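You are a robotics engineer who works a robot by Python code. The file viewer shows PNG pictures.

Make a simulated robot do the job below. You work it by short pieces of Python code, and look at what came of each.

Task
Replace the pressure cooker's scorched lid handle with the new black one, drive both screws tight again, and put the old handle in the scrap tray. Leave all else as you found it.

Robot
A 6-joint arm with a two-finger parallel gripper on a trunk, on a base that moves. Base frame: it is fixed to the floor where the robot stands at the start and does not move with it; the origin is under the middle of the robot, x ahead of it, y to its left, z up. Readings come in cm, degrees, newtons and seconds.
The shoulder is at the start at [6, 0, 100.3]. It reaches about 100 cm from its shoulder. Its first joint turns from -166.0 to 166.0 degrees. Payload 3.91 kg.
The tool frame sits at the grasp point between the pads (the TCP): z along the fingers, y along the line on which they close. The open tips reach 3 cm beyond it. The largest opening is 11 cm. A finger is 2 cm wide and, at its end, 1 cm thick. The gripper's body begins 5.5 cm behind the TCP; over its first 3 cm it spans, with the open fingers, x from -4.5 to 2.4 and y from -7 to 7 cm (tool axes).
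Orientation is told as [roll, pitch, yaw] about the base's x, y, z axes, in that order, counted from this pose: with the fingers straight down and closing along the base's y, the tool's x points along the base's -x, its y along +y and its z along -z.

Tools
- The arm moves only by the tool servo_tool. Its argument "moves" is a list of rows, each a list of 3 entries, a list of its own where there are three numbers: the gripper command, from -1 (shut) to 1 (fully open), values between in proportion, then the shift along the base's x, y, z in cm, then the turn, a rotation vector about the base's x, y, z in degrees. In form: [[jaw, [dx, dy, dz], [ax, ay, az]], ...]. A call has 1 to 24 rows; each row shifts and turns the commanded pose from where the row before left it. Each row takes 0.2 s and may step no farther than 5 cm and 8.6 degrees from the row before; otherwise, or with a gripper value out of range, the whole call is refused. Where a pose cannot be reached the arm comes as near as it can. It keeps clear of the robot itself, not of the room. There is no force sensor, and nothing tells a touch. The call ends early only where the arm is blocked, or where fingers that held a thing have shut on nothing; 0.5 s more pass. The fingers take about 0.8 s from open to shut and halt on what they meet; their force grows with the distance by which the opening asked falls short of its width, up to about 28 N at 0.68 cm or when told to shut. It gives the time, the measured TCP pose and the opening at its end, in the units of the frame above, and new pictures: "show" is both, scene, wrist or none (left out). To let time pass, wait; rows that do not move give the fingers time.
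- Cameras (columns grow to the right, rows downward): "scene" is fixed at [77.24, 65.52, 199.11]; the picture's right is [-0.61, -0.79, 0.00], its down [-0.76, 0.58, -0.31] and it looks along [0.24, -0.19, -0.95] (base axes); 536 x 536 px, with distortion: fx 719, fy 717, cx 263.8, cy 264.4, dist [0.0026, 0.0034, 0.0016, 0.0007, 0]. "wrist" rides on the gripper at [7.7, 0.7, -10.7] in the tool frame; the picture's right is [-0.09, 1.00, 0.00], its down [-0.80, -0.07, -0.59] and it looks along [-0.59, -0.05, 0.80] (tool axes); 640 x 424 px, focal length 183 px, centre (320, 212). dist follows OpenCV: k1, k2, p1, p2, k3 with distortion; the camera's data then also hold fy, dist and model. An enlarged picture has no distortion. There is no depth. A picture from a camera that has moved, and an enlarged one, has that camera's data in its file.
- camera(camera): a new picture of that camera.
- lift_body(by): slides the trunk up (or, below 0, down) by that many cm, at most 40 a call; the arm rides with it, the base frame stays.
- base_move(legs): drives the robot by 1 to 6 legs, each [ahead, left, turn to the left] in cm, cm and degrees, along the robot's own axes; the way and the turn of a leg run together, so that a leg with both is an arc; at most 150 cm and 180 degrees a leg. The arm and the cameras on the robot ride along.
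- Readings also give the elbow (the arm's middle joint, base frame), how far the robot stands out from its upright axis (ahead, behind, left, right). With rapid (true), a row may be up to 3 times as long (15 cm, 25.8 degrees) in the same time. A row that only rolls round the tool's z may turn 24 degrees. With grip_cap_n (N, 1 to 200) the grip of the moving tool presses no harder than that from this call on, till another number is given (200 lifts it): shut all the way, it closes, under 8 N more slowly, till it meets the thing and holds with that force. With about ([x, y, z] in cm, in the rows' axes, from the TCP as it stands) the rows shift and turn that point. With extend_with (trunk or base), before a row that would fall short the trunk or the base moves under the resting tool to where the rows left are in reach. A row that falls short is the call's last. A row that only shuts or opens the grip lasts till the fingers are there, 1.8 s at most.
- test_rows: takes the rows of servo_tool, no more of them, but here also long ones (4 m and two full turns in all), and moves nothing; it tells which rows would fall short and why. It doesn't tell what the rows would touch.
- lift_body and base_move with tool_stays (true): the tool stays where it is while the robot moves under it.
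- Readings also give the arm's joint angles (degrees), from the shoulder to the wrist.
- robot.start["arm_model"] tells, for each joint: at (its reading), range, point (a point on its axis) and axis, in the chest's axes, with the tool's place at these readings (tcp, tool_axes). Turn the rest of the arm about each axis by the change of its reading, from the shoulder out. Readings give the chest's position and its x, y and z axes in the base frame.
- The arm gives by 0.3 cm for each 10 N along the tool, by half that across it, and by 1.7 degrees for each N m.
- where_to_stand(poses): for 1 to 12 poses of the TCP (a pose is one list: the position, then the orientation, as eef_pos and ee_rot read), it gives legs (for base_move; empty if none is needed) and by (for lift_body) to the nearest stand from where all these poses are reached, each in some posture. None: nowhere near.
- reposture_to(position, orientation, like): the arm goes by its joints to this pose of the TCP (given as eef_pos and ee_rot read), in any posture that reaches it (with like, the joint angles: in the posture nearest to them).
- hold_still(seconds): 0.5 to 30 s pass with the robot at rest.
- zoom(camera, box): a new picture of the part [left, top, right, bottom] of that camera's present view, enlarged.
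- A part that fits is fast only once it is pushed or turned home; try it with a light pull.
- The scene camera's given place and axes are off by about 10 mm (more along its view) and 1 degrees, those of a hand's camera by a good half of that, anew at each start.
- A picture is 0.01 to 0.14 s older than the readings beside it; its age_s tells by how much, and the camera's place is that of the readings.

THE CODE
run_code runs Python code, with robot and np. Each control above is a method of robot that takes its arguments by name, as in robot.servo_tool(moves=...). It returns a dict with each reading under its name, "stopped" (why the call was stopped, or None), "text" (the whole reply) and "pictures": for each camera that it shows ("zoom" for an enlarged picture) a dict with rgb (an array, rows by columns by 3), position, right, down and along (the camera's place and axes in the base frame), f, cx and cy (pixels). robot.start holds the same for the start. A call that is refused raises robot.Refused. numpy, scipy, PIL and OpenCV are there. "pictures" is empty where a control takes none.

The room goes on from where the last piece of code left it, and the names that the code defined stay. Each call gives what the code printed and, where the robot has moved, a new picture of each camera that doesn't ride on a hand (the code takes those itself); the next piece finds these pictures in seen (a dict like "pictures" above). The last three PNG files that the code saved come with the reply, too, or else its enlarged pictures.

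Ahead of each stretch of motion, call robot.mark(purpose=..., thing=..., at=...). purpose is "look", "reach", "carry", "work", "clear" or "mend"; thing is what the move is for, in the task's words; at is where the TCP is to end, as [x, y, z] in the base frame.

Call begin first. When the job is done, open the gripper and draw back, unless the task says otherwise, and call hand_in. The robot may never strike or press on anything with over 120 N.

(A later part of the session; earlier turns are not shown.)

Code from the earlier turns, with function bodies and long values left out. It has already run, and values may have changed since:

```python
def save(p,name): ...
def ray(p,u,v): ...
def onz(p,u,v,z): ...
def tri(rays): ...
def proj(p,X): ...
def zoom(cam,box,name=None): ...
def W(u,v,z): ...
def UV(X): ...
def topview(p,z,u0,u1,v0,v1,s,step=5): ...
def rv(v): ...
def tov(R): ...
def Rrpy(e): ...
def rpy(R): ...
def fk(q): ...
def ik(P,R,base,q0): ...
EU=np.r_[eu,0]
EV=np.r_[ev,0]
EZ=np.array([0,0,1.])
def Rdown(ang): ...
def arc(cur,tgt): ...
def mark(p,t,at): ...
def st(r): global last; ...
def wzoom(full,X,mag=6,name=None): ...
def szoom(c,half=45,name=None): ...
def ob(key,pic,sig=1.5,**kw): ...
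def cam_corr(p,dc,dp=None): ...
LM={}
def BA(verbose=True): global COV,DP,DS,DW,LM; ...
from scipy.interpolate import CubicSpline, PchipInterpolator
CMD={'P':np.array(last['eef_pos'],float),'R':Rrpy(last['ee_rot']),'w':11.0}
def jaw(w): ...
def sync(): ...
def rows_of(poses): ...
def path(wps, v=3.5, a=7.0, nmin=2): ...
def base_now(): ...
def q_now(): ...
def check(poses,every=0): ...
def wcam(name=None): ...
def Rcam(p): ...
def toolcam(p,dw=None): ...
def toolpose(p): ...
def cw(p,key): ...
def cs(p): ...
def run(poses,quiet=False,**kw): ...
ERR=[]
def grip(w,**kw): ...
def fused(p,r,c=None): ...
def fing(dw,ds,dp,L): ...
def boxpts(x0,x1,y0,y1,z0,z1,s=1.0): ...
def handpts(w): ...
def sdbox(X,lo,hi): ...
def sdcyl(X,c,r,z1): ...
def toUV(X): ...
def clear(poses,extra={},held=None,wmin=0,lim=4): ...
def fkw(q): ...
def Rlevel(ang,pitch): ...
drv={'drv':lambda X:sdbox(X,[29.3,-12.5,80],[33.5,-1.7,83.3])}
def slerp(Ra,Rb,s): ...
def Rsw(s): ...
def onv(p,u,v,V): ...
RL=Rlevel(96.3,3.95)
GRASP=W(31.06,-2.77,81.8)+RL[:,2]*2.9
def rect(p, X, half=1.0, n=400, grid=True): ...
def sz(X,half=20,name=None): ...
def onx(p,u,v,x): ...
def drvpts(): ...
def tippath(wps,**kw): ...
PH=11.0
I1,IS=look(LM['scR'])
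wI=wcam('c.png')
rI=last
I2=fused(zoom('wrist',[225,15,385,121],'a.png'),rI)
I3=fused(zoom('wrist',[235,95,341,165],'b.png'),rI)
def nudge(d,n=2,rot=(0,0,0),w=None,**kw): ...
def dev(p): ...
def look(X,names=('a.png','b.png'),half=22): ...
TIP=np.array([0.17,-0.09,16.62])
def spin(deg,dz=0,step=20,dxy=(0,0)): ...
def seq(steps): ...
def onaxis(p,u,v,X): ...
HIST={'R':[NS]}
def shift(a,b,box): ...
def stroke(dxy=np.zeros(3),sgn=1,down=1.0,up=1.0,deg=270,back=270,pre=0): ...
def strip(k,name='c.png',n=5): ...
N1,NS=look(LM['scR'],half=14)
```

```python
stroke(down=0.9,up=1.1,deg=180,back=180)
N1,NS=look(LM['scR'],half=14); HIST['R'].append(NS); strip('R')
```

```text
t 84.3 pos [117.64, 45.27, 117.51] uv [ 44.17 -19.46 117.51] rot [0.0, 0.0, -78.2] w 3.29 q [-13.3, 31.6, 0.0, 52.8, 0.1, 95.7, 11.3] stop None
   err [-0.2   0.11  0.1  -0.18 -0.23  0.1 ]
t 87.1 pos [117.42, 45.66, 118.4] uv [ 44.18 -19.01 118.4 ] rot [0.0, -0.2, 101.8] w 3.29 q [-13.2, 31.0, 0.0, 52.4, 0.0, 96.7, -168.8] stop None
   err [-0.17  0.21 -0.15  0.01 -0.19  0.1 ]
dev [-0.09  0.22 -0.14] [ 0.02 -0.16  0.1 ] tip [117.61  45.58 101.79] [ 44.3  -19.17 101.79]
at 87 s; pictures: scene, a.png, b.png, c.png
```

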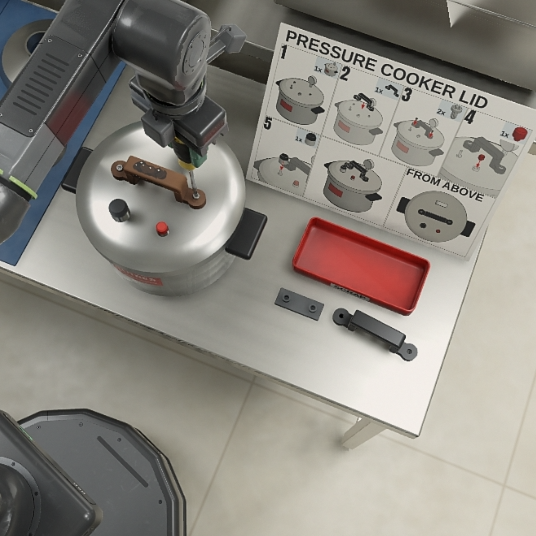

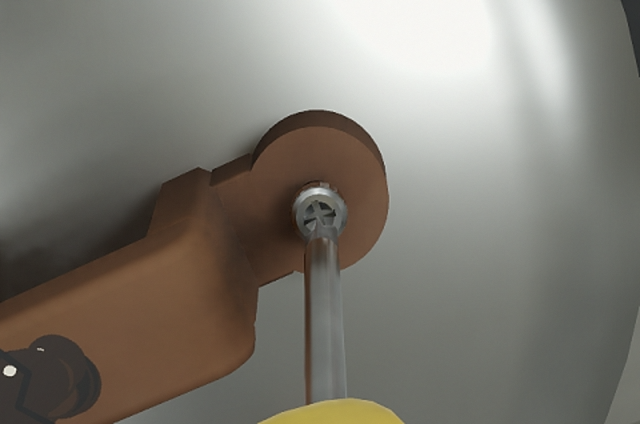

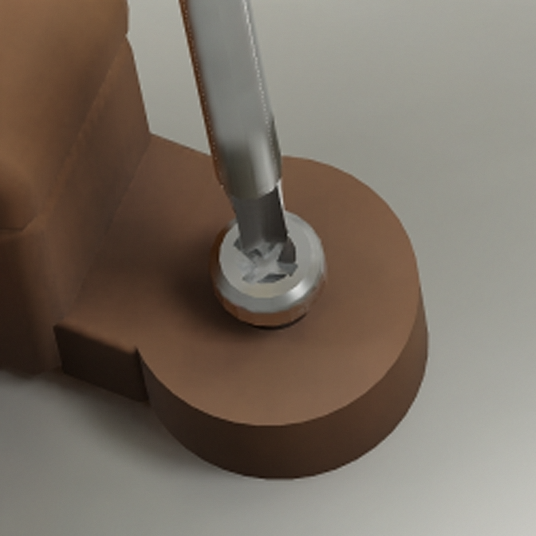

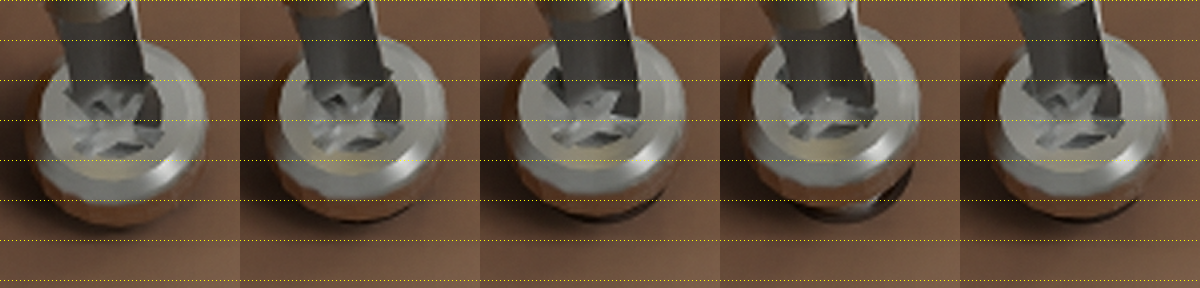

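```python
I1n=fused(zoom_:=dict(I1,position=wI['position'],right=wI['right'],down=wI['down'],along=wI['along']),rI)
ob('I',I1n,scR=(338.5,202)); ob('I',I2,1,scL=(272.5,83.5),black=(108,281)); ob('I',I3,red=(252,260))
BA()
def tipc(): return CMD['P']+CMD['R']@TIP
def angc(): x=CMD['R'][:,0]; return np.degrees(np.arctan2(x@EV,x@EU))
print(UV(tipc()),angc(),tov(CMD['R']@Rdown(angc()).T))
d=LM['scL']-LM['scR']; T0=tipc(); T1=T0+d+0.03*EU-0.05*EV; T1[2]=101.6
pts=np.array([T0,T0+[0,0,2.6]+0.03*d,(T0+T1)/2+[0,0,4.0],T1+[0,0,3.1]-0.03*d,T1])
sp=PchipInterpolator([0,3,7,11,14],pts); tot=-(angc()%360+PH)
ps=[]
for i in range(1,15):
    R=CMD['R']@rv([0,0,-tot*i/14]); ps.append((sp(i)-R@TIP,R,0))
print(tot,check(ps)); OLD={'old':lambda X:sdbox(X,[46,-20.4,99],[55.2,-17.9,104.1])}
clear(ps,OLD,held=drvpts(),wmin=3.3)
```

```text
cost 15.12808859406431 DW [-0.25 -0.32 -0.74  0.07  0.19  0.13] [0.04 0.05 0.07 0.09 0.07 0.08] 
DS [ 0.19 -0.15  0.77  0.93  0.59  0.26] [0.4  0.41 0.21 0.21 0.2  0.1 ]
black [122.69  55.78 102.53] [ 53.84 -12.95 102.53] [0.06 0.06 0.07]
cardTL [130.63  19.44 106.6 ] [ 42.3  -48.31 106.6 ] [0.16 0.1  0.12]
h1 [92.97 35.31 81.25] [ 17.85 -15.56  81.25] [0.04 0.06 0.06]
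h2 [81.44 30.31 81.25] [  5.37 -14.04  81.25] [0.04 0.05 0.06]
hang [97.02 45.43 83.14] [26.47 -8.88 83.14] [0.04 0.04 0.07]
hang2 [98.47 52.81 83.1 ] [31.45 -3.25 83.1 ] [0.05 0.06 0.06]
red [116.72  52.41 100.92] [ 46.99 -12.84 100.92] [0.06 0.05 0.07]
sL [101.12  40.62  81.22] [ 27.57 -15.11  81.22] [0.03 0.04 0.06]
sR [96.99 38.21 81.22] [ 22.78 -15.1   81.22] [0.03 0.05 0.05]
scL [128.47  51.84 100.7 ] [ 56.84 -19.27 100.7 ] [0.07 0.06 0.08]
scR [117.6   45.55 100.67] [ 44.27 -19.2  100.67] [0.05 0.05 0.07]
tip [80.28 36.48 80.43] [ 7.49 -8.13 80.43] [0.05 0.06 0.08]
tip2 [109.53  37.39  80.66] [ 33.19 -22.15  80.66] [0.06 0.07 0.08]
  res S scR [1.43 0.12]
[ 44.22 -19.38 101.93] -108.70036338816244 [0.18 0.23 0.  ]
n 14 min [ -26.49   29.63   47.07   -0.1    95.72 -149.74] max [-13.35  31.43  54.96  -0.03 102.62 106.98] end [-26.49  29.63  54.96  -0.03  95.72 106.98] err 0.0 maxstep 20.7
-262.29963661183757 True
{('held', 'old'): (0.9, 3), ('held', 'gauge'): (3.0, 6), ('held', 'pot'): (3.1, 13)}
at 87 s; pictures: none, as the robot has not moved
```

```python
pts=np.array([T0,T0+[0,0,3.0]+0.02*d,(T0+T1)/2+[0,0,4.4],T1+[0,0,3.5]-0.02*d,T1])
sp=PchipInterpolator([0,3,7.5,12,16],pts)
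ps=[]
for i in range(1,17):
    R=CMD['R']@rv([0,0,-tot*min(1,i/14)]); ps.append((sp(i)-R@TIP,R,0))
mark('carry','screwdriver',ps[-1][0])
try: run(ps)
except robot.Refused as e:
    print(e); run(ps,rapid=True)
N1,NS=look(LM['scL'],half=14)
```

```text
row 1 steps farther than a row can; nothing moved
t 90.8 pos [128.4, 51.7, 117.97] uv [ 56.7  -19.35 117.97] rot [-0.4, -0.2, -160.4] w 3.29 q [-26.6, 29.2, 0.0, 55.6, -0.1, 95.5, 106.9] stop None
   err [-0.11  0.27 -0.25  0.13  0.09  0.2 ]
dev [-0.07  0.29 -0.23] [0.08 0.1  0.2 ] tip [128.48  51.94 101.37] [ 56.89 -19.19 101.37]
at 91 s; pictures: scene, a.png, b.png
```

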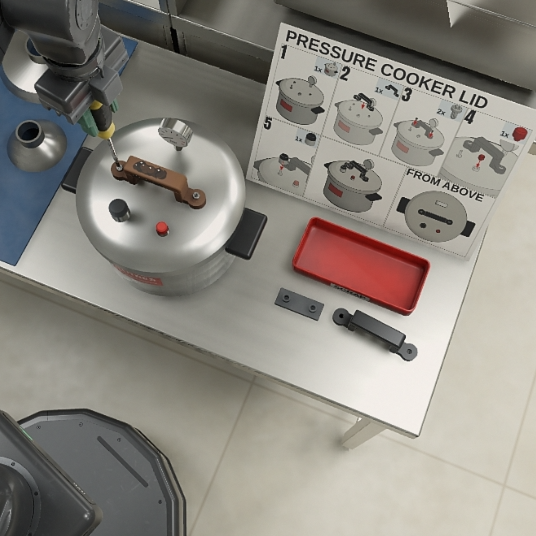

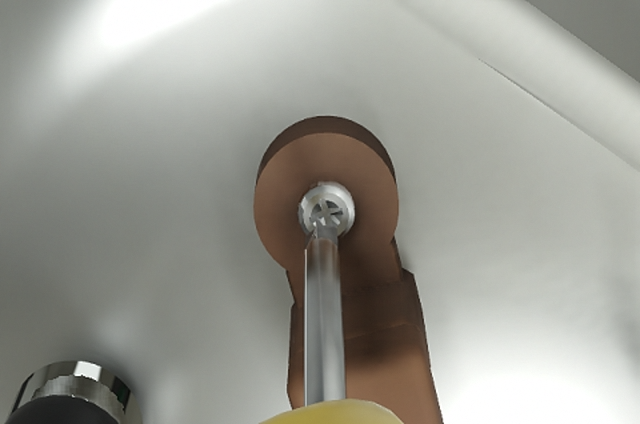

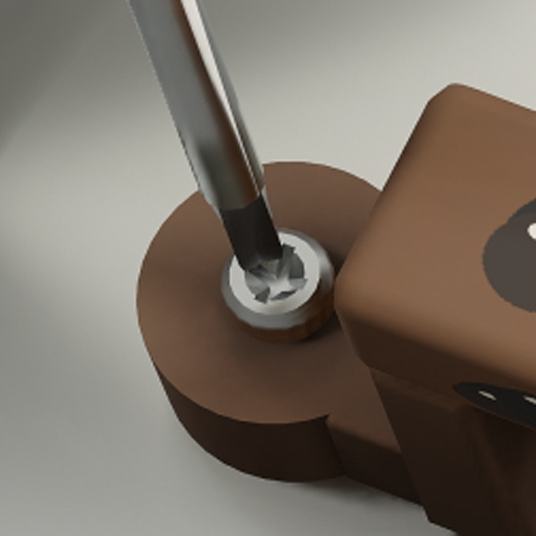

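```python
TIP=onz(toolcam(N1),322,227,16.6); print(TIP)
HIST['L']=[NS]
mark('work','left screw',CMD['P']+[0,0,-1.25])
run(seq([(0.04*EU-0.1*EV-0.5*EZ,0,1),(-0.75,0,2)]))
N1,NS=look(LM['scL'],half=14)
```

```text
[ 0.15 -0.04 16.6 ]
t 91.6 pos [128.47, 51.59, 117.05] uv [ 56.71 -19.48 117.05] rot [-0.4, -0.2, -160.8] w 3.29 q [-26.6, 29.6, 0.0, 56.6, 0.0, 94.2, 107.3] stop None
   err [-0.13  0.23  0.08  0.13  0.09 -0.2 ]
dev [-0.05  0.25  0.14] [ 0.09  0.09 -0.2 ] tip [128.58  51.78 100.51] [ 56.9  -19.37 100.51]
at 92 s; pictures: scene, a.png, b.png
```

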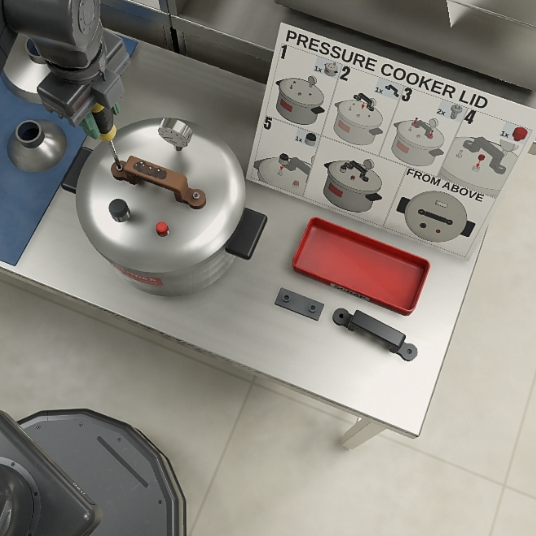

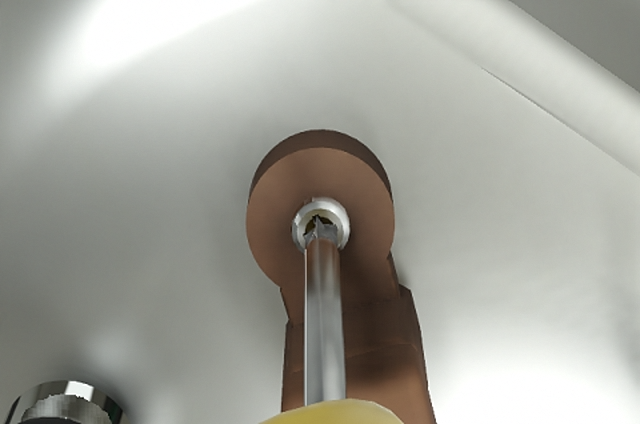

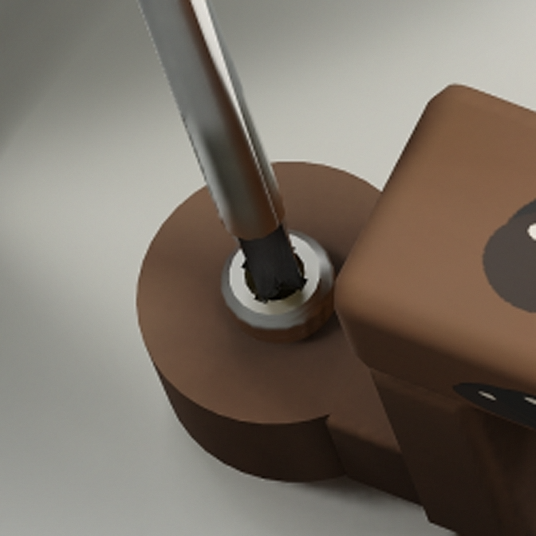

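```python
run(seq([(-0.08,24,3),(0.1,250,12),(0,0,1),(1.05,0,2)]))
N1,NS=look(LM['scL'],half=14); HIST['L'].append(NS); strip('L')
```

```text
t 95.6 pos [128.53, 51.75, 117.84] uv [ 56.84 -19.38 117.84] rot [0.1, -0.3, 113.3] w 3.29 q [-26.7, 29.2, 0.0, 56.0, 0.1, 95.1, -166.7] stop None
   err [-0.1   0.18 -0.2   0.05 -0.02 -0.1 ]
dev [-0.03  0.09 -0.26] [ 0.05 -0.06 -0.09] tip [128.64  51.6  101.18] [ 56.86 -19.56 101.18]
at 96 s; pictures: scene, a.png, b.png, c.png
```

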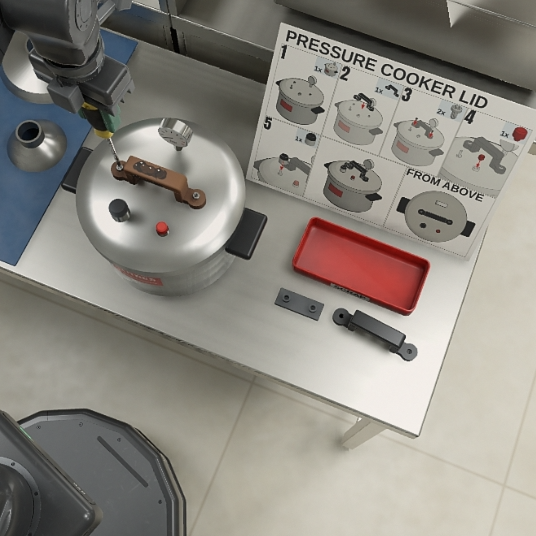

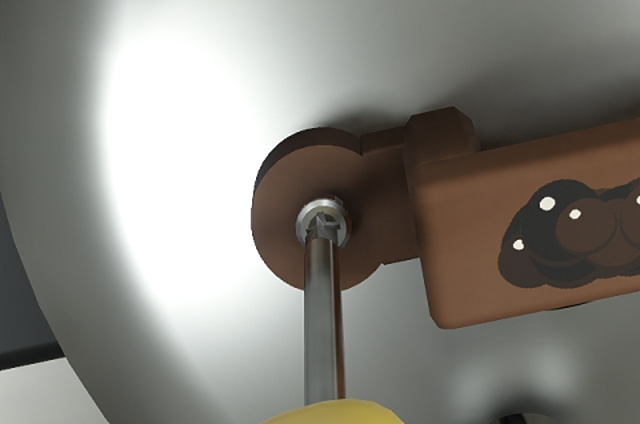

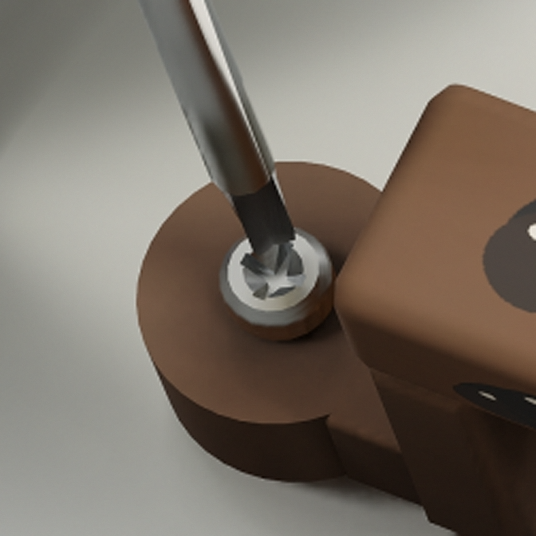

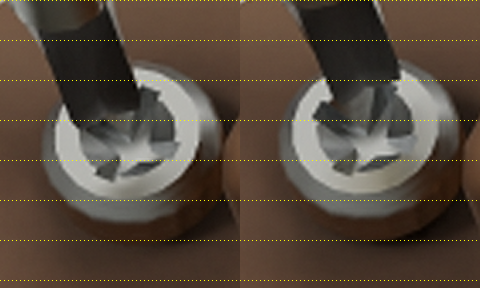

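```python
for k in range(3):
    stroke(0.06*EV if k==0 else np.zeros(3),down=1.05,up=1.05)
    N1,NS=look(LM['scL'],half=14); HIST['L'].append(NS)
strip('L')
```

```text
t 98.7 pos [128.45, 51.51, 117.17] uv [ 56.65 -19.54 117.17] rot [-0.1, -0.2, -156.7] w 3.29 q [-26.6, 29.3, 0.0, 57.0, -0.2, 93.8, 103.2] stop None
   err [-0.12  0.1   0.18 -0.17 -0.   -0.1 ]
t 102.3 pos [128.59, 51.87, 117.78] uv [ 56.95 -19.3  117.78] rot [0.0, -0.1, 113.4] w 3.29 q [-26.7, 29.0, 0.0, 56.2, 0.1, 94.9, -166.6] stop None
   err [-0.01  0.25 -0.32 -0.09 -0.19 -0.  ]
dev [ 0.02  0.25 -0.37] [-0.   -0.2  -0.07] tip [128.71  51.81 101.13] [ 57.02 -19.42 101.13]
t 105.5 pos [128.51, 51.71, 117.29] uv [ 56.8  -19.4  117.29] rot [-0.1, -0.4, -156.6] w 3.29 q [-26.7, 29.3, 0.0, 56.8, -0.3, 94.1, 103.2] stop None
   err [-0.06  0.3   0.24 -0.25  0.18  0.  ]
t 109.1 pos [128.54, 51.79, 117.73] uv [ 56.87 -19.35 117.73] rot [-0.1, -0.5, 113.3] w 3.29 q [-26.7, 29.0, 0.0, 56.2, 0.1, 94.9, -166.7] stop None
   err [-0.06  0.17 -0.43  0.32 -0.12 -0.1 ]
dev [-0.01  0.2  -0.46] [ 0.22 -0.16 -0.11] tip [128.66  51.82 101.09] [ 56.99 -19.38 101.09]
t 112.1 pos [128.48, 51.74, 117.27] uv [ 56.79 -19.36 117.27] rot [-0.2, -0.4, -156.6] w 3.29 q [-26.8, 29.4, 0.0, 56.7, -0.4, 94.1, 103.3] stop None
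   err [-0.09  0.33  0.16 -0.16  0.22 -0.  ]
t 115.7 pos [128.51, 51.76, 117.79] uv [ 56.83 -19.36 117.79] rot [0.3, -0.3, 113.3] w 3.29 q [-26.7, 29.1, 0.0, 56.0, -0.1, 95.1, -166.8] stop None
   err [-0.09  0.14 -0.43 -0.03  0.17 -0.1 ]
dev [-0.04  0.15 -0.36] [-0.01  0.1  -0.05] tip [128.56  51.7  101.26] [ 56.84 -19.43 101.26]
at 116 s; pictures: scene, a.png, b.png, c.png
```

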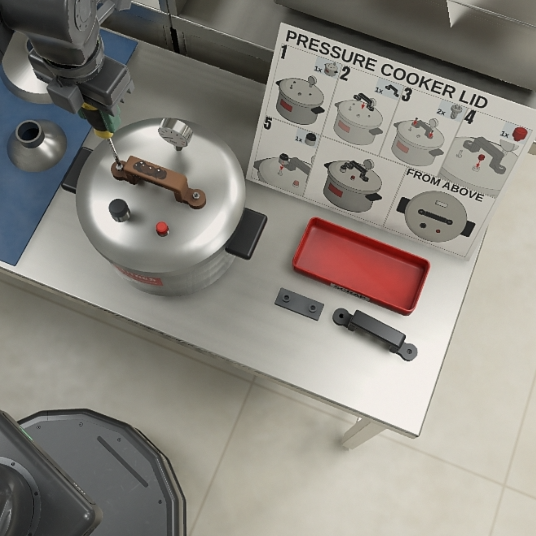

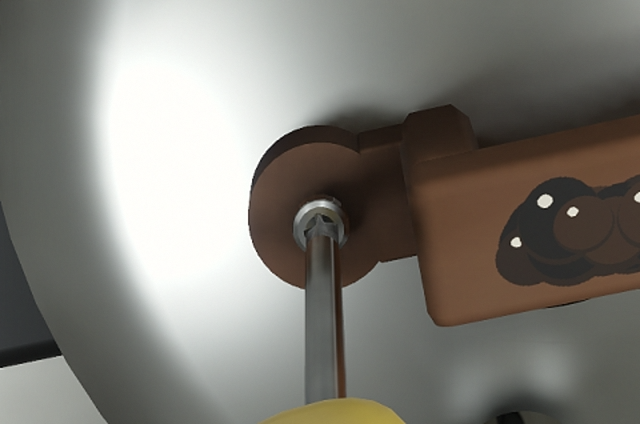

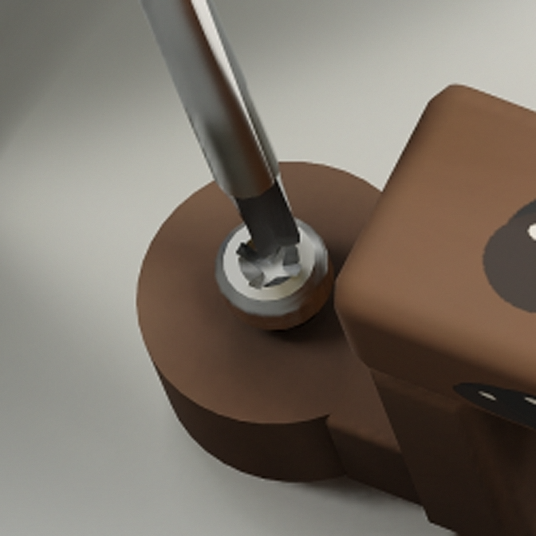

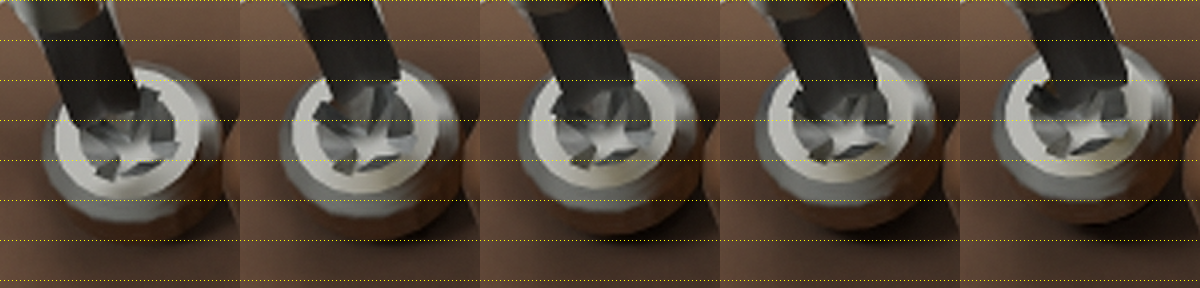

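```python
for k in range(3):
    stroke(down=0.9 if k==0 else 1.05,up=1.05)
    N1,NS=look(LM['scL'],half=14); HIST['L'].append(NS)
strip('L'); print(last['text'])
```

```text
t 118.9 pos [128.61, 51.51, 117.31] uv [ 56.79 -19.62 117.31] rot [-0.4, -0.3, -156.8] w 3.29 q [-26.6, 29.6, 0.0, 56.2, -0.2, 94.6, 103.3] stop None
   err [ 0.04  0.1  -0.01  0.07  0.21 -0.2 ]
t 122.5 pos [128.56, 51.76, 117.87] uv [ 56.87 -19.38 117.87] rot [0.0, -0.2, 113.5] w 3.29 q [-26.7, 29.1, 0.0, 55.9, 0.1, 95.2, -166.8] stop None
   err [-0.04  0.14 -0.56  0.   -0.15  0.1 ]
dev [-0.    0.14 -0.5 ] [ 0.04 -0.1   0.09] tip [128.65  51.71 101.33] [ 56.93 -19.48 101.33]
t 125.7 pos [128.39, 51.6, 117.36] uv [ 56.64 -19.44 117.36] rot [-0.2, -0.3, -156.7] w 3.29 q [-26.7, 29.4, 0.0, 56.4, -0.3, 94.5, 103.2] stop None
   err [-0.18  0.19 -0.02 -0.12  0.13 -0.1 ]
t 129.4 pos [128.48, 51.72, 117.84] uv [ 56.78 -19.38 117.84] rot [-0.1, -0.5, 113.5] w 3.29 q [-26.7, 29.2, 0.0, 55.9, 0.1, 95.3, -166.8] stop None
   err [-0.12  0.1  -0.65  0.32 -0.12  0.1 ]
dev [-0.04  0.2  -0.69] [ 0.24 -0.1   0.06] tip [128.62  51.82 101.2 ] [ 56.95 -19.36 101.2 ]
t 132.5 pos [128.52, 51.58, 117.43] uv [ 56.74 -19.52 117.43] rot [-0.5, -0.4, -156.7] w 3.29 q [-26.7, 29.7, 0.0, 55.9, -0.3, 94.9, 103.2] stop None
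   err [-0.05  0.17 -0.01  0.12  0.34 -0.1 ]
t 136.1 pos [128.63, 51.68, 117.95] uv [ 56.89 -19.49 117.95] rot [0.2, -0.6, 113.1] w 3.29 q [-26.7, 29.3, 0.0, 55.6, 0.0, 95.6, -166.6] stop None
   err [ 0.03  0.06 -0.6   0.29  0.19 -0.3 ]
dev [ 0.04  0.15 -0.64] [ 0.33  0.13 -0.24] tip [128.63  51.8  101.31] [ 56.95 -19.38 101.31]
time_s: 136.1
eef_pos: [128.63, 51.68, 117.95]
ee_rot: [0.2, -0.6, 113.1]
gripper_width: 3.29
joint angles: [-26.7, 29.3, 0.0, 55.6, 0.0, 95.6, -166.6]
elbow: [112.18, 84.73, 139.97]
joints allow a turn about the tool's z of: [330.0, 0.0]
trunk travel left (down, up): [-41.8, 12.2]
robot x, y, heading: [100.89, 104.19, -79.9]
stands out: [66.5, 28.0, 28.7, 28.0]
chest position: [101.32, 103.93, 100.37]
chest axes: [[0.1717, -0.9851, -0.001], [0.9851, 0.1717, -0.0007], [0.0008, -0.0009, 1.0]]
at 136 s; pictures: scene, a.png, b.png, c.png
```

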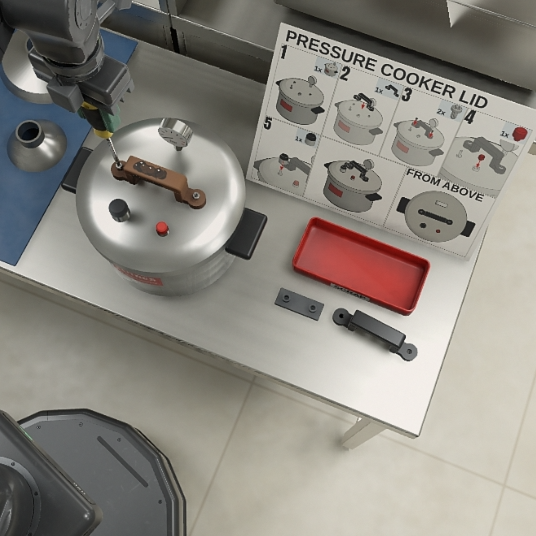

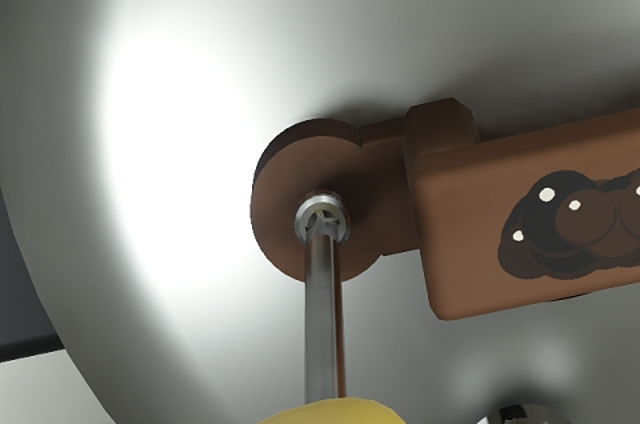

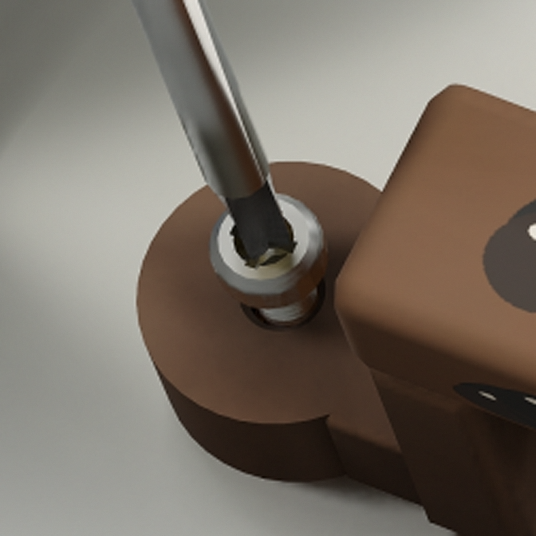

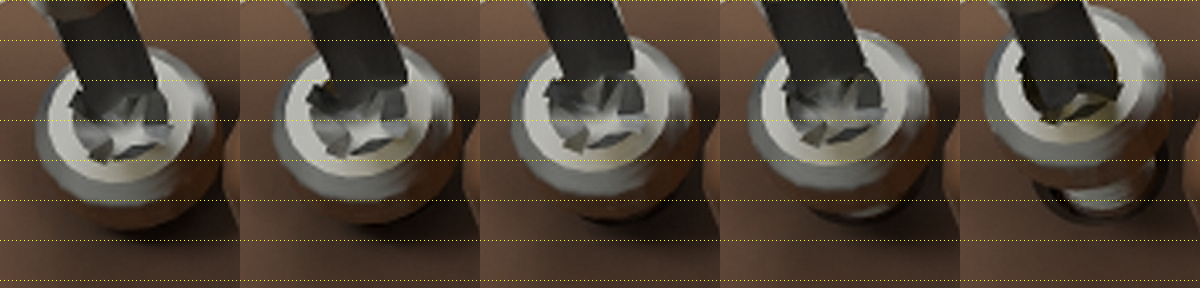

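```python
CMD['P']=CMD['P']+np.array([-0.03,0.16,-0.62]); CMD['R']=rv([0.13,-0.08,0])@CMD['R']
def run(poses,quiet=False,**kw):
    n=len(poses); k=int(np.ceil(n/24))
    for ch in np.array_split(np.arange(n),k):
        P,R=CMD['P'].copy(),CMD['R'].copy(); rows=[]
        for i in ch:
            p,r_,w=poses[i]; d=np.round(p-P,2); a=np.round(tov(r_@R.T),2)
            rows.append([jaw(w),[float(x) for x in d],[float(x) for x in a]]); P=P+d; R=rv(a)@R
        r=robot.servo_tool(moves=rows,**kw)
        CMD['P'],CMD['R'],CMD['w']=P,R,w
        e=np.r_[np.array(r['eef_pos'])-CMD['P'],tov(Rrpy(r['ee_rot'])@CMD['R'].T)]; ERR.append(e)
        st(r); print('   err',e)
        extra=r['text'].split('\n')[12:]
        if extra: print('   ',extra)
        if r['stopped'] or np.linalg.norm(e[:3])>1.2:
            print(r['text']); raise RuntimeError('stopped')
    return r
print(tov(CMD['R']@Rdown(angc()).T))
mark('carry','left screw',CMD['P']+[0,0,2.0])
run(seq([(0.9,0,5),(1.1,0,3)]))
N1,NS=look(LM['scL']+[0,0,1.5],half=18)
```

```text
[0.31 0.15 0.  ]
t 138.2 pos [128.71, 51.61, 119.77] uv [ 56.92 -19.59 119.77] rot [0.2, -0.5, 113.2] w 3.29 q [-26.7, 29.2, 0.0, 52.5, 0.1, 98.7, -166.7] stop None
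   err [ 0.14 -0.17 -0.16  0.07  0.23 -0.2 ]
dev [ 0.19 -0.1  -0.08] [ 0.11  0.2  -0.16] tip [128.75  51.68 103.25] [ 56.99 -19.54 103.25]
at 138 s; pictures: scene, a.png, b.png
```

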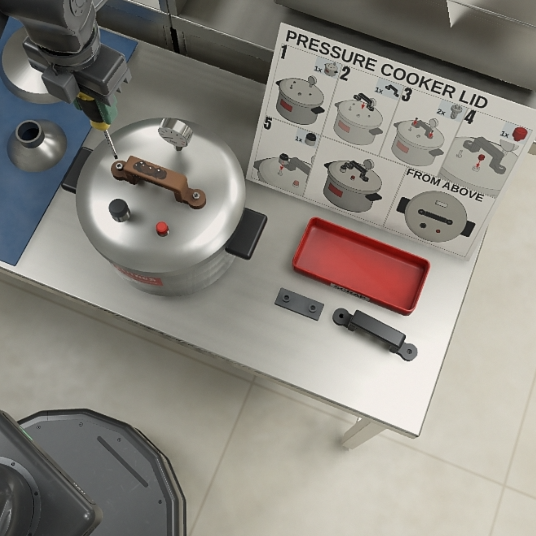

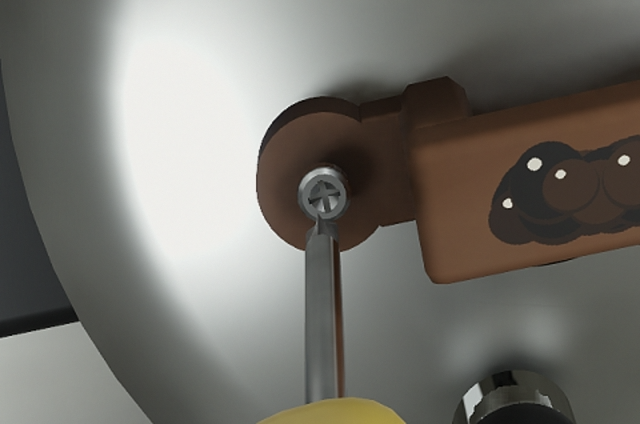

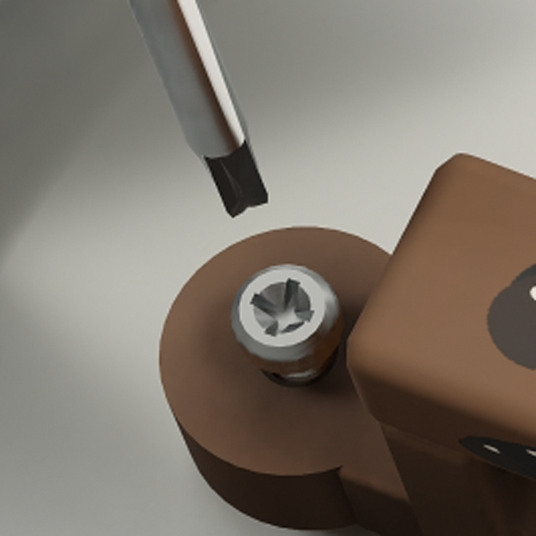

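```python
X,e=tri([ray(cam_corr(N1,DW),322.5,196),ray(cs(NS),282,310)]); print(UV(X),e,UV(LM['scL']),onaxis(cs(NS),282,310,LM['scL']))
a=sz(LM['scL'],14,'a.png'); b=sz(LM['scR'],14,'b.png'); c=zoom('wrist',[305,95,425,175],'c.png')
```

```text
[ 56.98 -19.41 100.86] [np.float64(0.010415768928988989), np.float64(0.010415768929013192)] [ 56.84 -19.27 100.7 ] (np.float64(101.227), np.float64(0.01))
at 138 s; pictures: a.png, b.png, c.png
```

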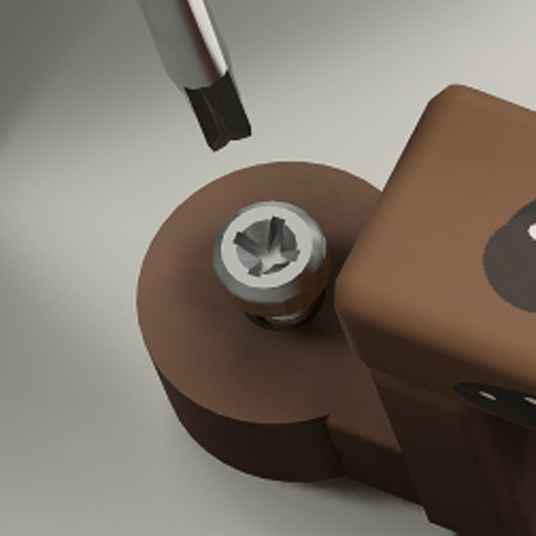

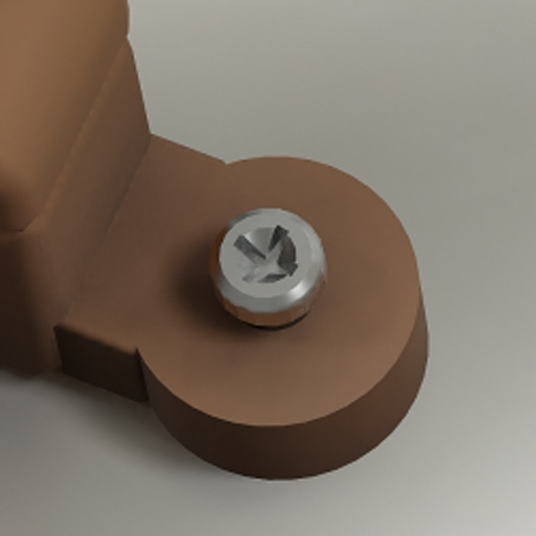

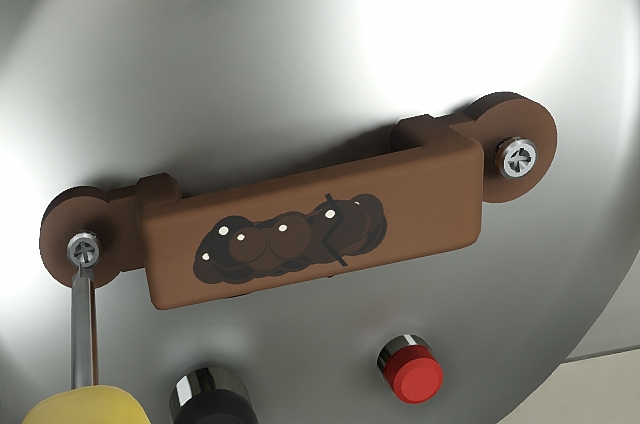

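```python
CMD['P']=CMD['P']+np.array([0.08,-0.07,-0.06])
Tg=GRASP+RL@TIP; print(UV(Tg))
Rm=Rdown(35)
wps=[(W(55.5,-17,105.4),Rdown(235),0),(W(45,-16.5,105.6),Rdown(140),0),(W(33.5,-16.5,102.5),slerp(RL,Rm,0.93),0),(W(30.3,-16,94),slerp(RL,Rm,0.42),0),(W(31.8,-20,85.5),slerp(RL,Rm,0.05),0),(Tg+[0,0,1.3],RL,0)]
ps=tippath(wps,v=2.8,a=17)
ok=check(ps); print(ok,max(np.linalg.norm(r[1]) for r in rows_of(ps)),max(np.linalg.norm(r[2]) for r in rows_of(ps))); clear(ps,OLD,held=drvpts(),wmin=3.3)
```

```text
[ 33.24 -22.11  80.61]
n 25 min [ -26.46   24.77   45.93    0.03   75.41 -160.98] max [ 43.65  67.01 101.02 112.2  103.01  43.62] end [ 39.76  67.01 101.02 112.2   81.37  11.14] err 0.0 maxstep 15.3
True 5.619931958657669 16.63406121233349
{('held', 'old'): (1.2, 1), ('held', 'black'): (3.2, 3), ('held', 'side'): (3.4, 20), ('body', 'table'): (1.1, 24), ('held', 'table'): (0.9, 24), ('held', 'tray'): (3.3, 22), ('fing', 'table'): (1.5, 24)}
at 138 s; pictures: none, as the robot has not moved
```

```python
mark('carry','screwdriver',GRASP)
ps1=tippath(wps[:3],v=2.8,a=17)
run(ps1,rapid=True)
ps2=tippath(wps[3:],v=2.4,a=6.3)
ok=check(ps2); clear(ps2,OLD,held=drvpts(),wmin=3.3)
if ok: run(ps2)
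P1_=fused(zoom('wrist',[235,130,415,250],'a.png'),last); dev(P1_); S6=szoom((254,310),66,'c.png')
```

```text
t 142.4 pos [104.8, 42.23, 118.99] uv [ 31.55 -15.58 118.99] rot [5.8, 3.8, -120.8] w 3.29 q [3.1, 32.5, 0.0, 48.1, 6.9, 98.7, 38.8] stop None
   err [-0.08  0.06  0.02 -0.07  0.07  0.07]
n 23 min [ 4.49 32.94 47.53  8.76 75.27 11.33] max [ 43.7   66.64 101.16 112.39  98.84  43.35] end [ 39.54  66.64 101.16 112.39  81.24  11.33] err 0.0 maxstep 6.6
{('held', 'side'): (3.4, 16), ('held', 'tray'): (3.3, 20), ('body', 'table'): (1.1, 22), ('held', 'table'): (0.9, 22), ('fing', 'table'): (1.5, 22)}
t 147.5 pos [99.31, 50.56, 82.82] uv [31.03 -5.62 82.82] rot [-1.9, 85.7, 125.1] w 3.29 q [39.8, 66.6, 0.0, 100.9, 111.8, 81.0, 11.7] stop None
   err [-0.31 -0.15 -0.08  0.37  0.1   0.29]
dev [-0.22 -0.07 -0.03] [0.39 0.07 0.33] tip [109.4   37.44  81.77] [ 33.1  -22.04  81.77]
at 147 s; pictures: scene, a.png, c.png
```

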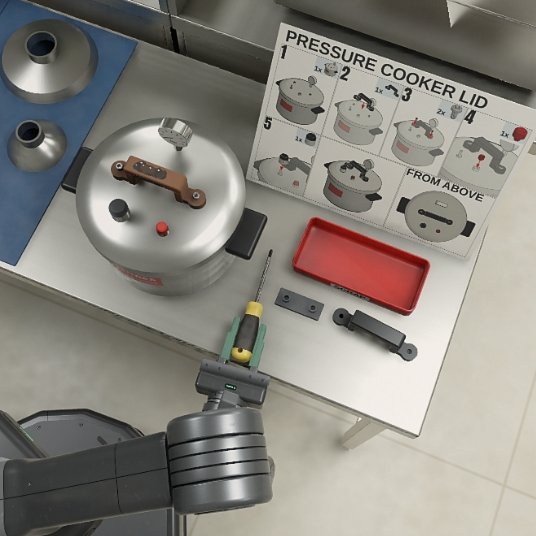

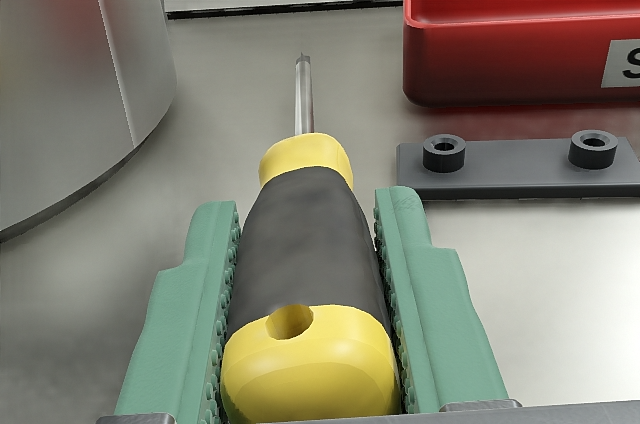

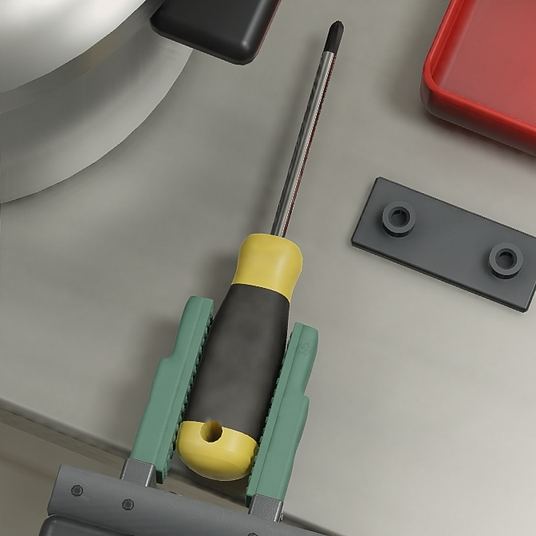

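```python
CMD['P']=CMD['P']+np.array([-0.15,-0.03,-0.02]); CMD['R']=rv([0.15,0.07,0.15])@CMD['R']
run(path([(GRASP+[0,0,-0.03],RL,0)],v=1.0)+[(GRASP+[0,0,-0.03],RL,5.2)])
SL=W(56.87,-19.3,101.12)
R0_=Rdown(0)
wps=[(W(31,-3.5,87),slerp(RL,R0_,0.03),5.2),(W(33,-1,99),slerp(RL,R0_,0.4),4),(W(46,-8,110),slerp(RL,R0_,0.85),2.6),(W(56.6,-18,109.5),R0_,2.6),(W(56.95,-19.3,105.6),R0_,2.6)]
ps=path(wps,v=3.6,a=7.5)
ok=check(ps); print(ok,max(np.linalg.norm(r[1]) for r in rows_of(ps))); clear(ps,{**OLD,**drv})
```

```text
t 149.4 pos [99.54, 50.65, 81.62] uv [31.28 -5.66 81.62] rot [-4.8, 85.9, 121.8] w 5.2 q [39.6, 68.7, 0.0, 100.5, 112.6, 81.8, 10.2] stop None
   err [-0.08 -0.06  0.05  0.32 -0.19 -0.11]
n 21 min [-26.93  13.89  69.24   0.04  62.86  10.98] max [ 42.1   66.5  104.4  111.15  81.53  96.41] end [-26.88  32.58  70.61   0.04  76.84  96.37] err 0.0 maxstep 8.1
True 4.343820645464979
{('fing', 'table'): (1.5, 0), ('fing', 'drv'): (0.0, 0), ('body', 'table'): (1.6, 0), ('body', 'drv'): (1.9, 0), ('fing', 'old'): (0.7, 20), ('fing', 'gauge'): (2.4, 20), ('fing', 'black'): (2.9, 20)}
at 149 s; pictures: scene
```

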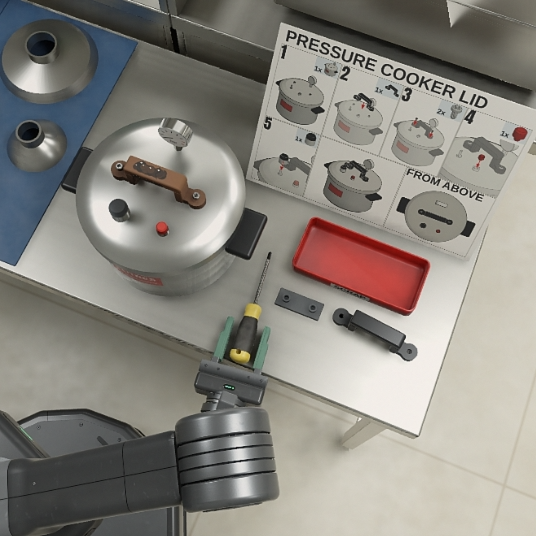

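```python
mark('reach','left screw',W(56.9,-19.3,103.5))
wps[-2]=(W(56.6,-18,110),R0_,2.6); wps[-1]=(W(57.1,-19.3,105.6),R0_,2.6)
run(path(wps,v=3.6,a=7.5))
def lookf(X,half=22,box=[262,150,382,230]):
    w=fused(zoom('wrist',box,'a.png'),last); s=sz(X,half,'b.png'); P,R=toolpose(w); print('dev',P-CMD['P'],tov(R@CMD['R'].T),'tips',UV(P+R@[0,0,3])); return w,s
Q1,QS=lookf(LM['scL']); wcam('c.png');
```

```text
t 154.6 pos [128.72, 52.18, 105.69] uv [ 57.22 -19.1  105.69] rot [0.2, 0.3, -149.7] w 2.49 q [-27.1, 32.2, 0.0, 71.0, 0.3, 76.6, 96.6] stop None
   err [ 0.    0.23  0.09 -0.02 -0.36 -0.1 ]
dev [0.1  0.21 0.08] [ 0.02 -0.3  -0.08] tips [ 57.31 -19.17 102.68]
at 155 s; pictures: scene, a.png, b.png, c.png
```

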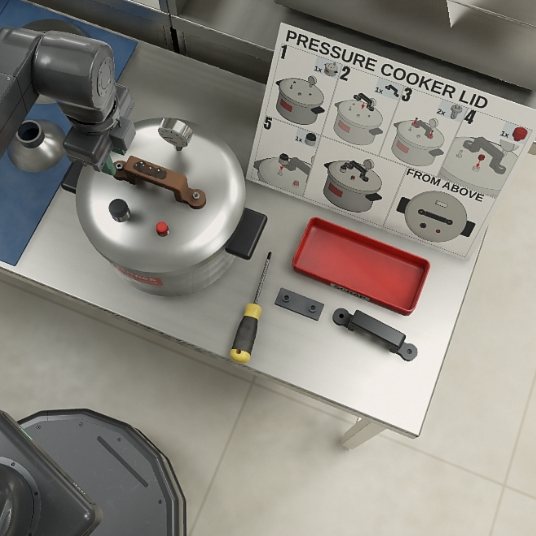

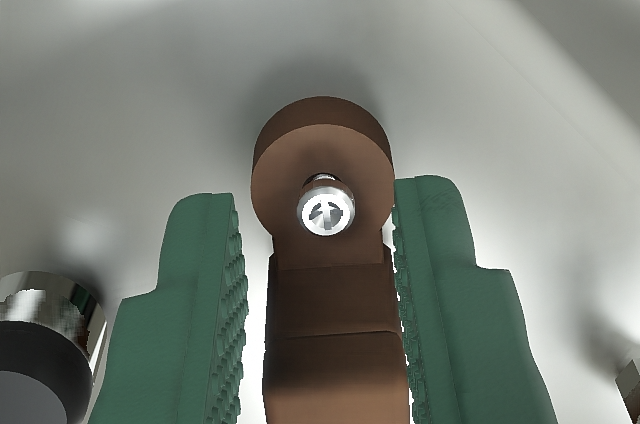

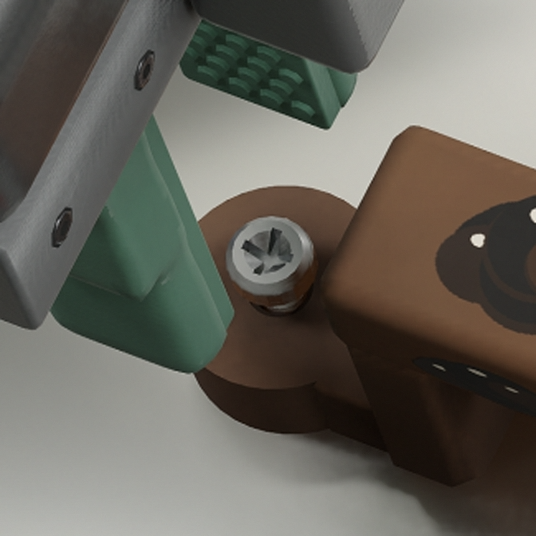

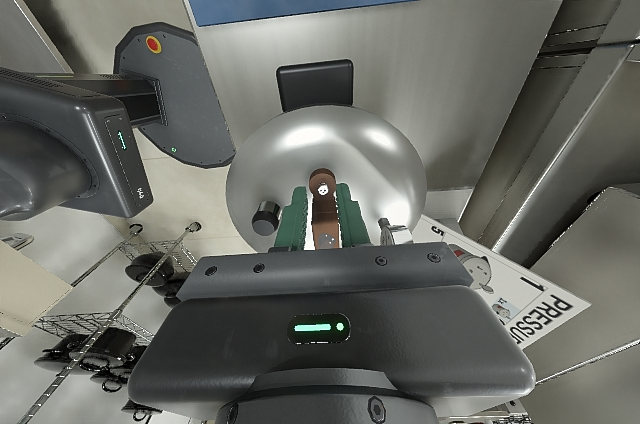

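```python
def intool(w,X): P,R=toolpose(w); return R.T@(X-P)
c=cam_corr(Q1,DW)
X,e=tri([ray(c,326,215.5),ray(cs(QS),267.5,251)]); print(UV(X),e,intool(Q1,X))
print('finger corners',onz(toolcam(Q1),232,193,3),onz(toolcam(Q1),395,179,3))
Y=onz(cs(QS),329,128,102.68); print('far finger corner (scene)',intool(Q1,Y))
# foot top: outer rim and sides
for z in (100.2,100.3,100.4): print(z,UV(onz(c,322,124,z)),UV(onz(c,251,188,z)),UV(onz(c,395,185,z)))
```

```text
[ 56.85 -19.3  101.22] [np.float64(0.01027723892634828), np.float64(0.010277238926331015)] [-0.46  0.13  4.46]
finger corners [ 0.93 -1.34  3.  ] [0.95 1.33 3.  ]
far finger corner (scene) [-1.    1.37  3.  ]
100.2 [ 58.2  -19.35 100.2 ] [ 57.01 -17.89 100.2 ] [ 56.82 -20.64 100.2 ]
100.3 [ 58.25 -19.35 100.3 ] [ 57.07 -17.9  100.3 ] [ 56.88 -20.63 100.3 ]
100.4 [ 58.29 -19.35 100.4 ] [ 57.12 -17.91 100.4 ] [ 56.93 -20.63 100.4 ]
at 155 s; pictures: none, as the robot has not moved
```

```python
def rel(dt,w=None,v=1.2,R=None):  # shift given in tool axes
    return path([(CMD['P']+CMD['R']@np.array(dt,float),CMD['R'] if R is None else R,CMD['w'] if w is None else w)],v=v)
run(rel([-0.42,0.13,1.92]))
Q1,QS=lookf(LM['scL'])
```

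```text
t 155.8 pos [128.35, 51.75, 103.76] uv [ 56.68 -19.29 103.76] rot [0.2, 0.3, -149.7] w 2.49 q [-26.5, 33.4, 0.0, 72.5, 0.3, 73.9, 96.0] stop None
   err [-0.07  0.12  0.08 -0.02 -0.36 -0.1 ]
dev [-0.01  0.12 -0.02] [ 0.06 -0.33 -0.09] tips [ 56.76 -19.32 100.66]
at 156 s; pictures: scene, a.png, b.png
```

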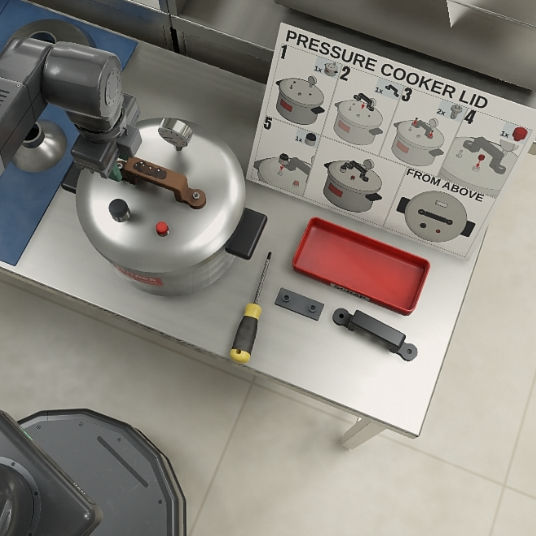

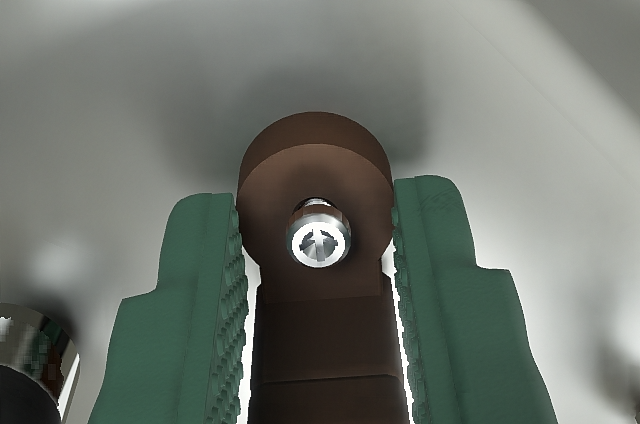

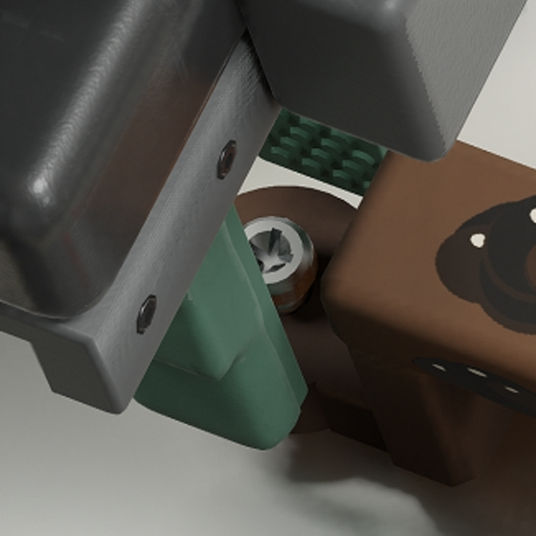

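```python
print(onz(toolcam(Q1),318.5,243,2.5))
grip(0,grip_cap_n=14)
Q2=zoom('wrist',[262,150,382,230],'c.png')
mark('carry','left screw',W(22.78,-15.1,84.5))
run(rel([0,0,-2.0],v=0.6))
Q1,QS=lookf(LM['scL']+[0,0,1])
```

```text
[0.16 0.01 2.5 ]
t 157.0 pos [128.34, 51.74, 103.81] uv [ 56.67 -19.29 103.81] rot [0.0, 0.0, -149.7] w 1.01 q [-26.6, 33.4, 0.0, 72.4, -0.1, 74.1, 96.2] stop None
   err [-0.08  0.11  0.13  0.   -0.   -0.1 ]
t 158.4 pos [128.31, 51.47, 105.76] uv [ 56.51 -19.51 105.76] rot [0.0, 0.1, -149.7] w 1.0 q [-26.5, 32.5, 0.0, 70.4, 0.0, 77.0, 96.1] stop None
   err [-0.11 -0.16  0.08  0.06 -0.09 -0.1 ]
dev [-0.09 -0.09  0.08] [-0.   -0.01 -0.1 ] tips [ 56.56 -19.46 102.76]
at 158 s; pictures: scene, c.png, a.png, b.png
```

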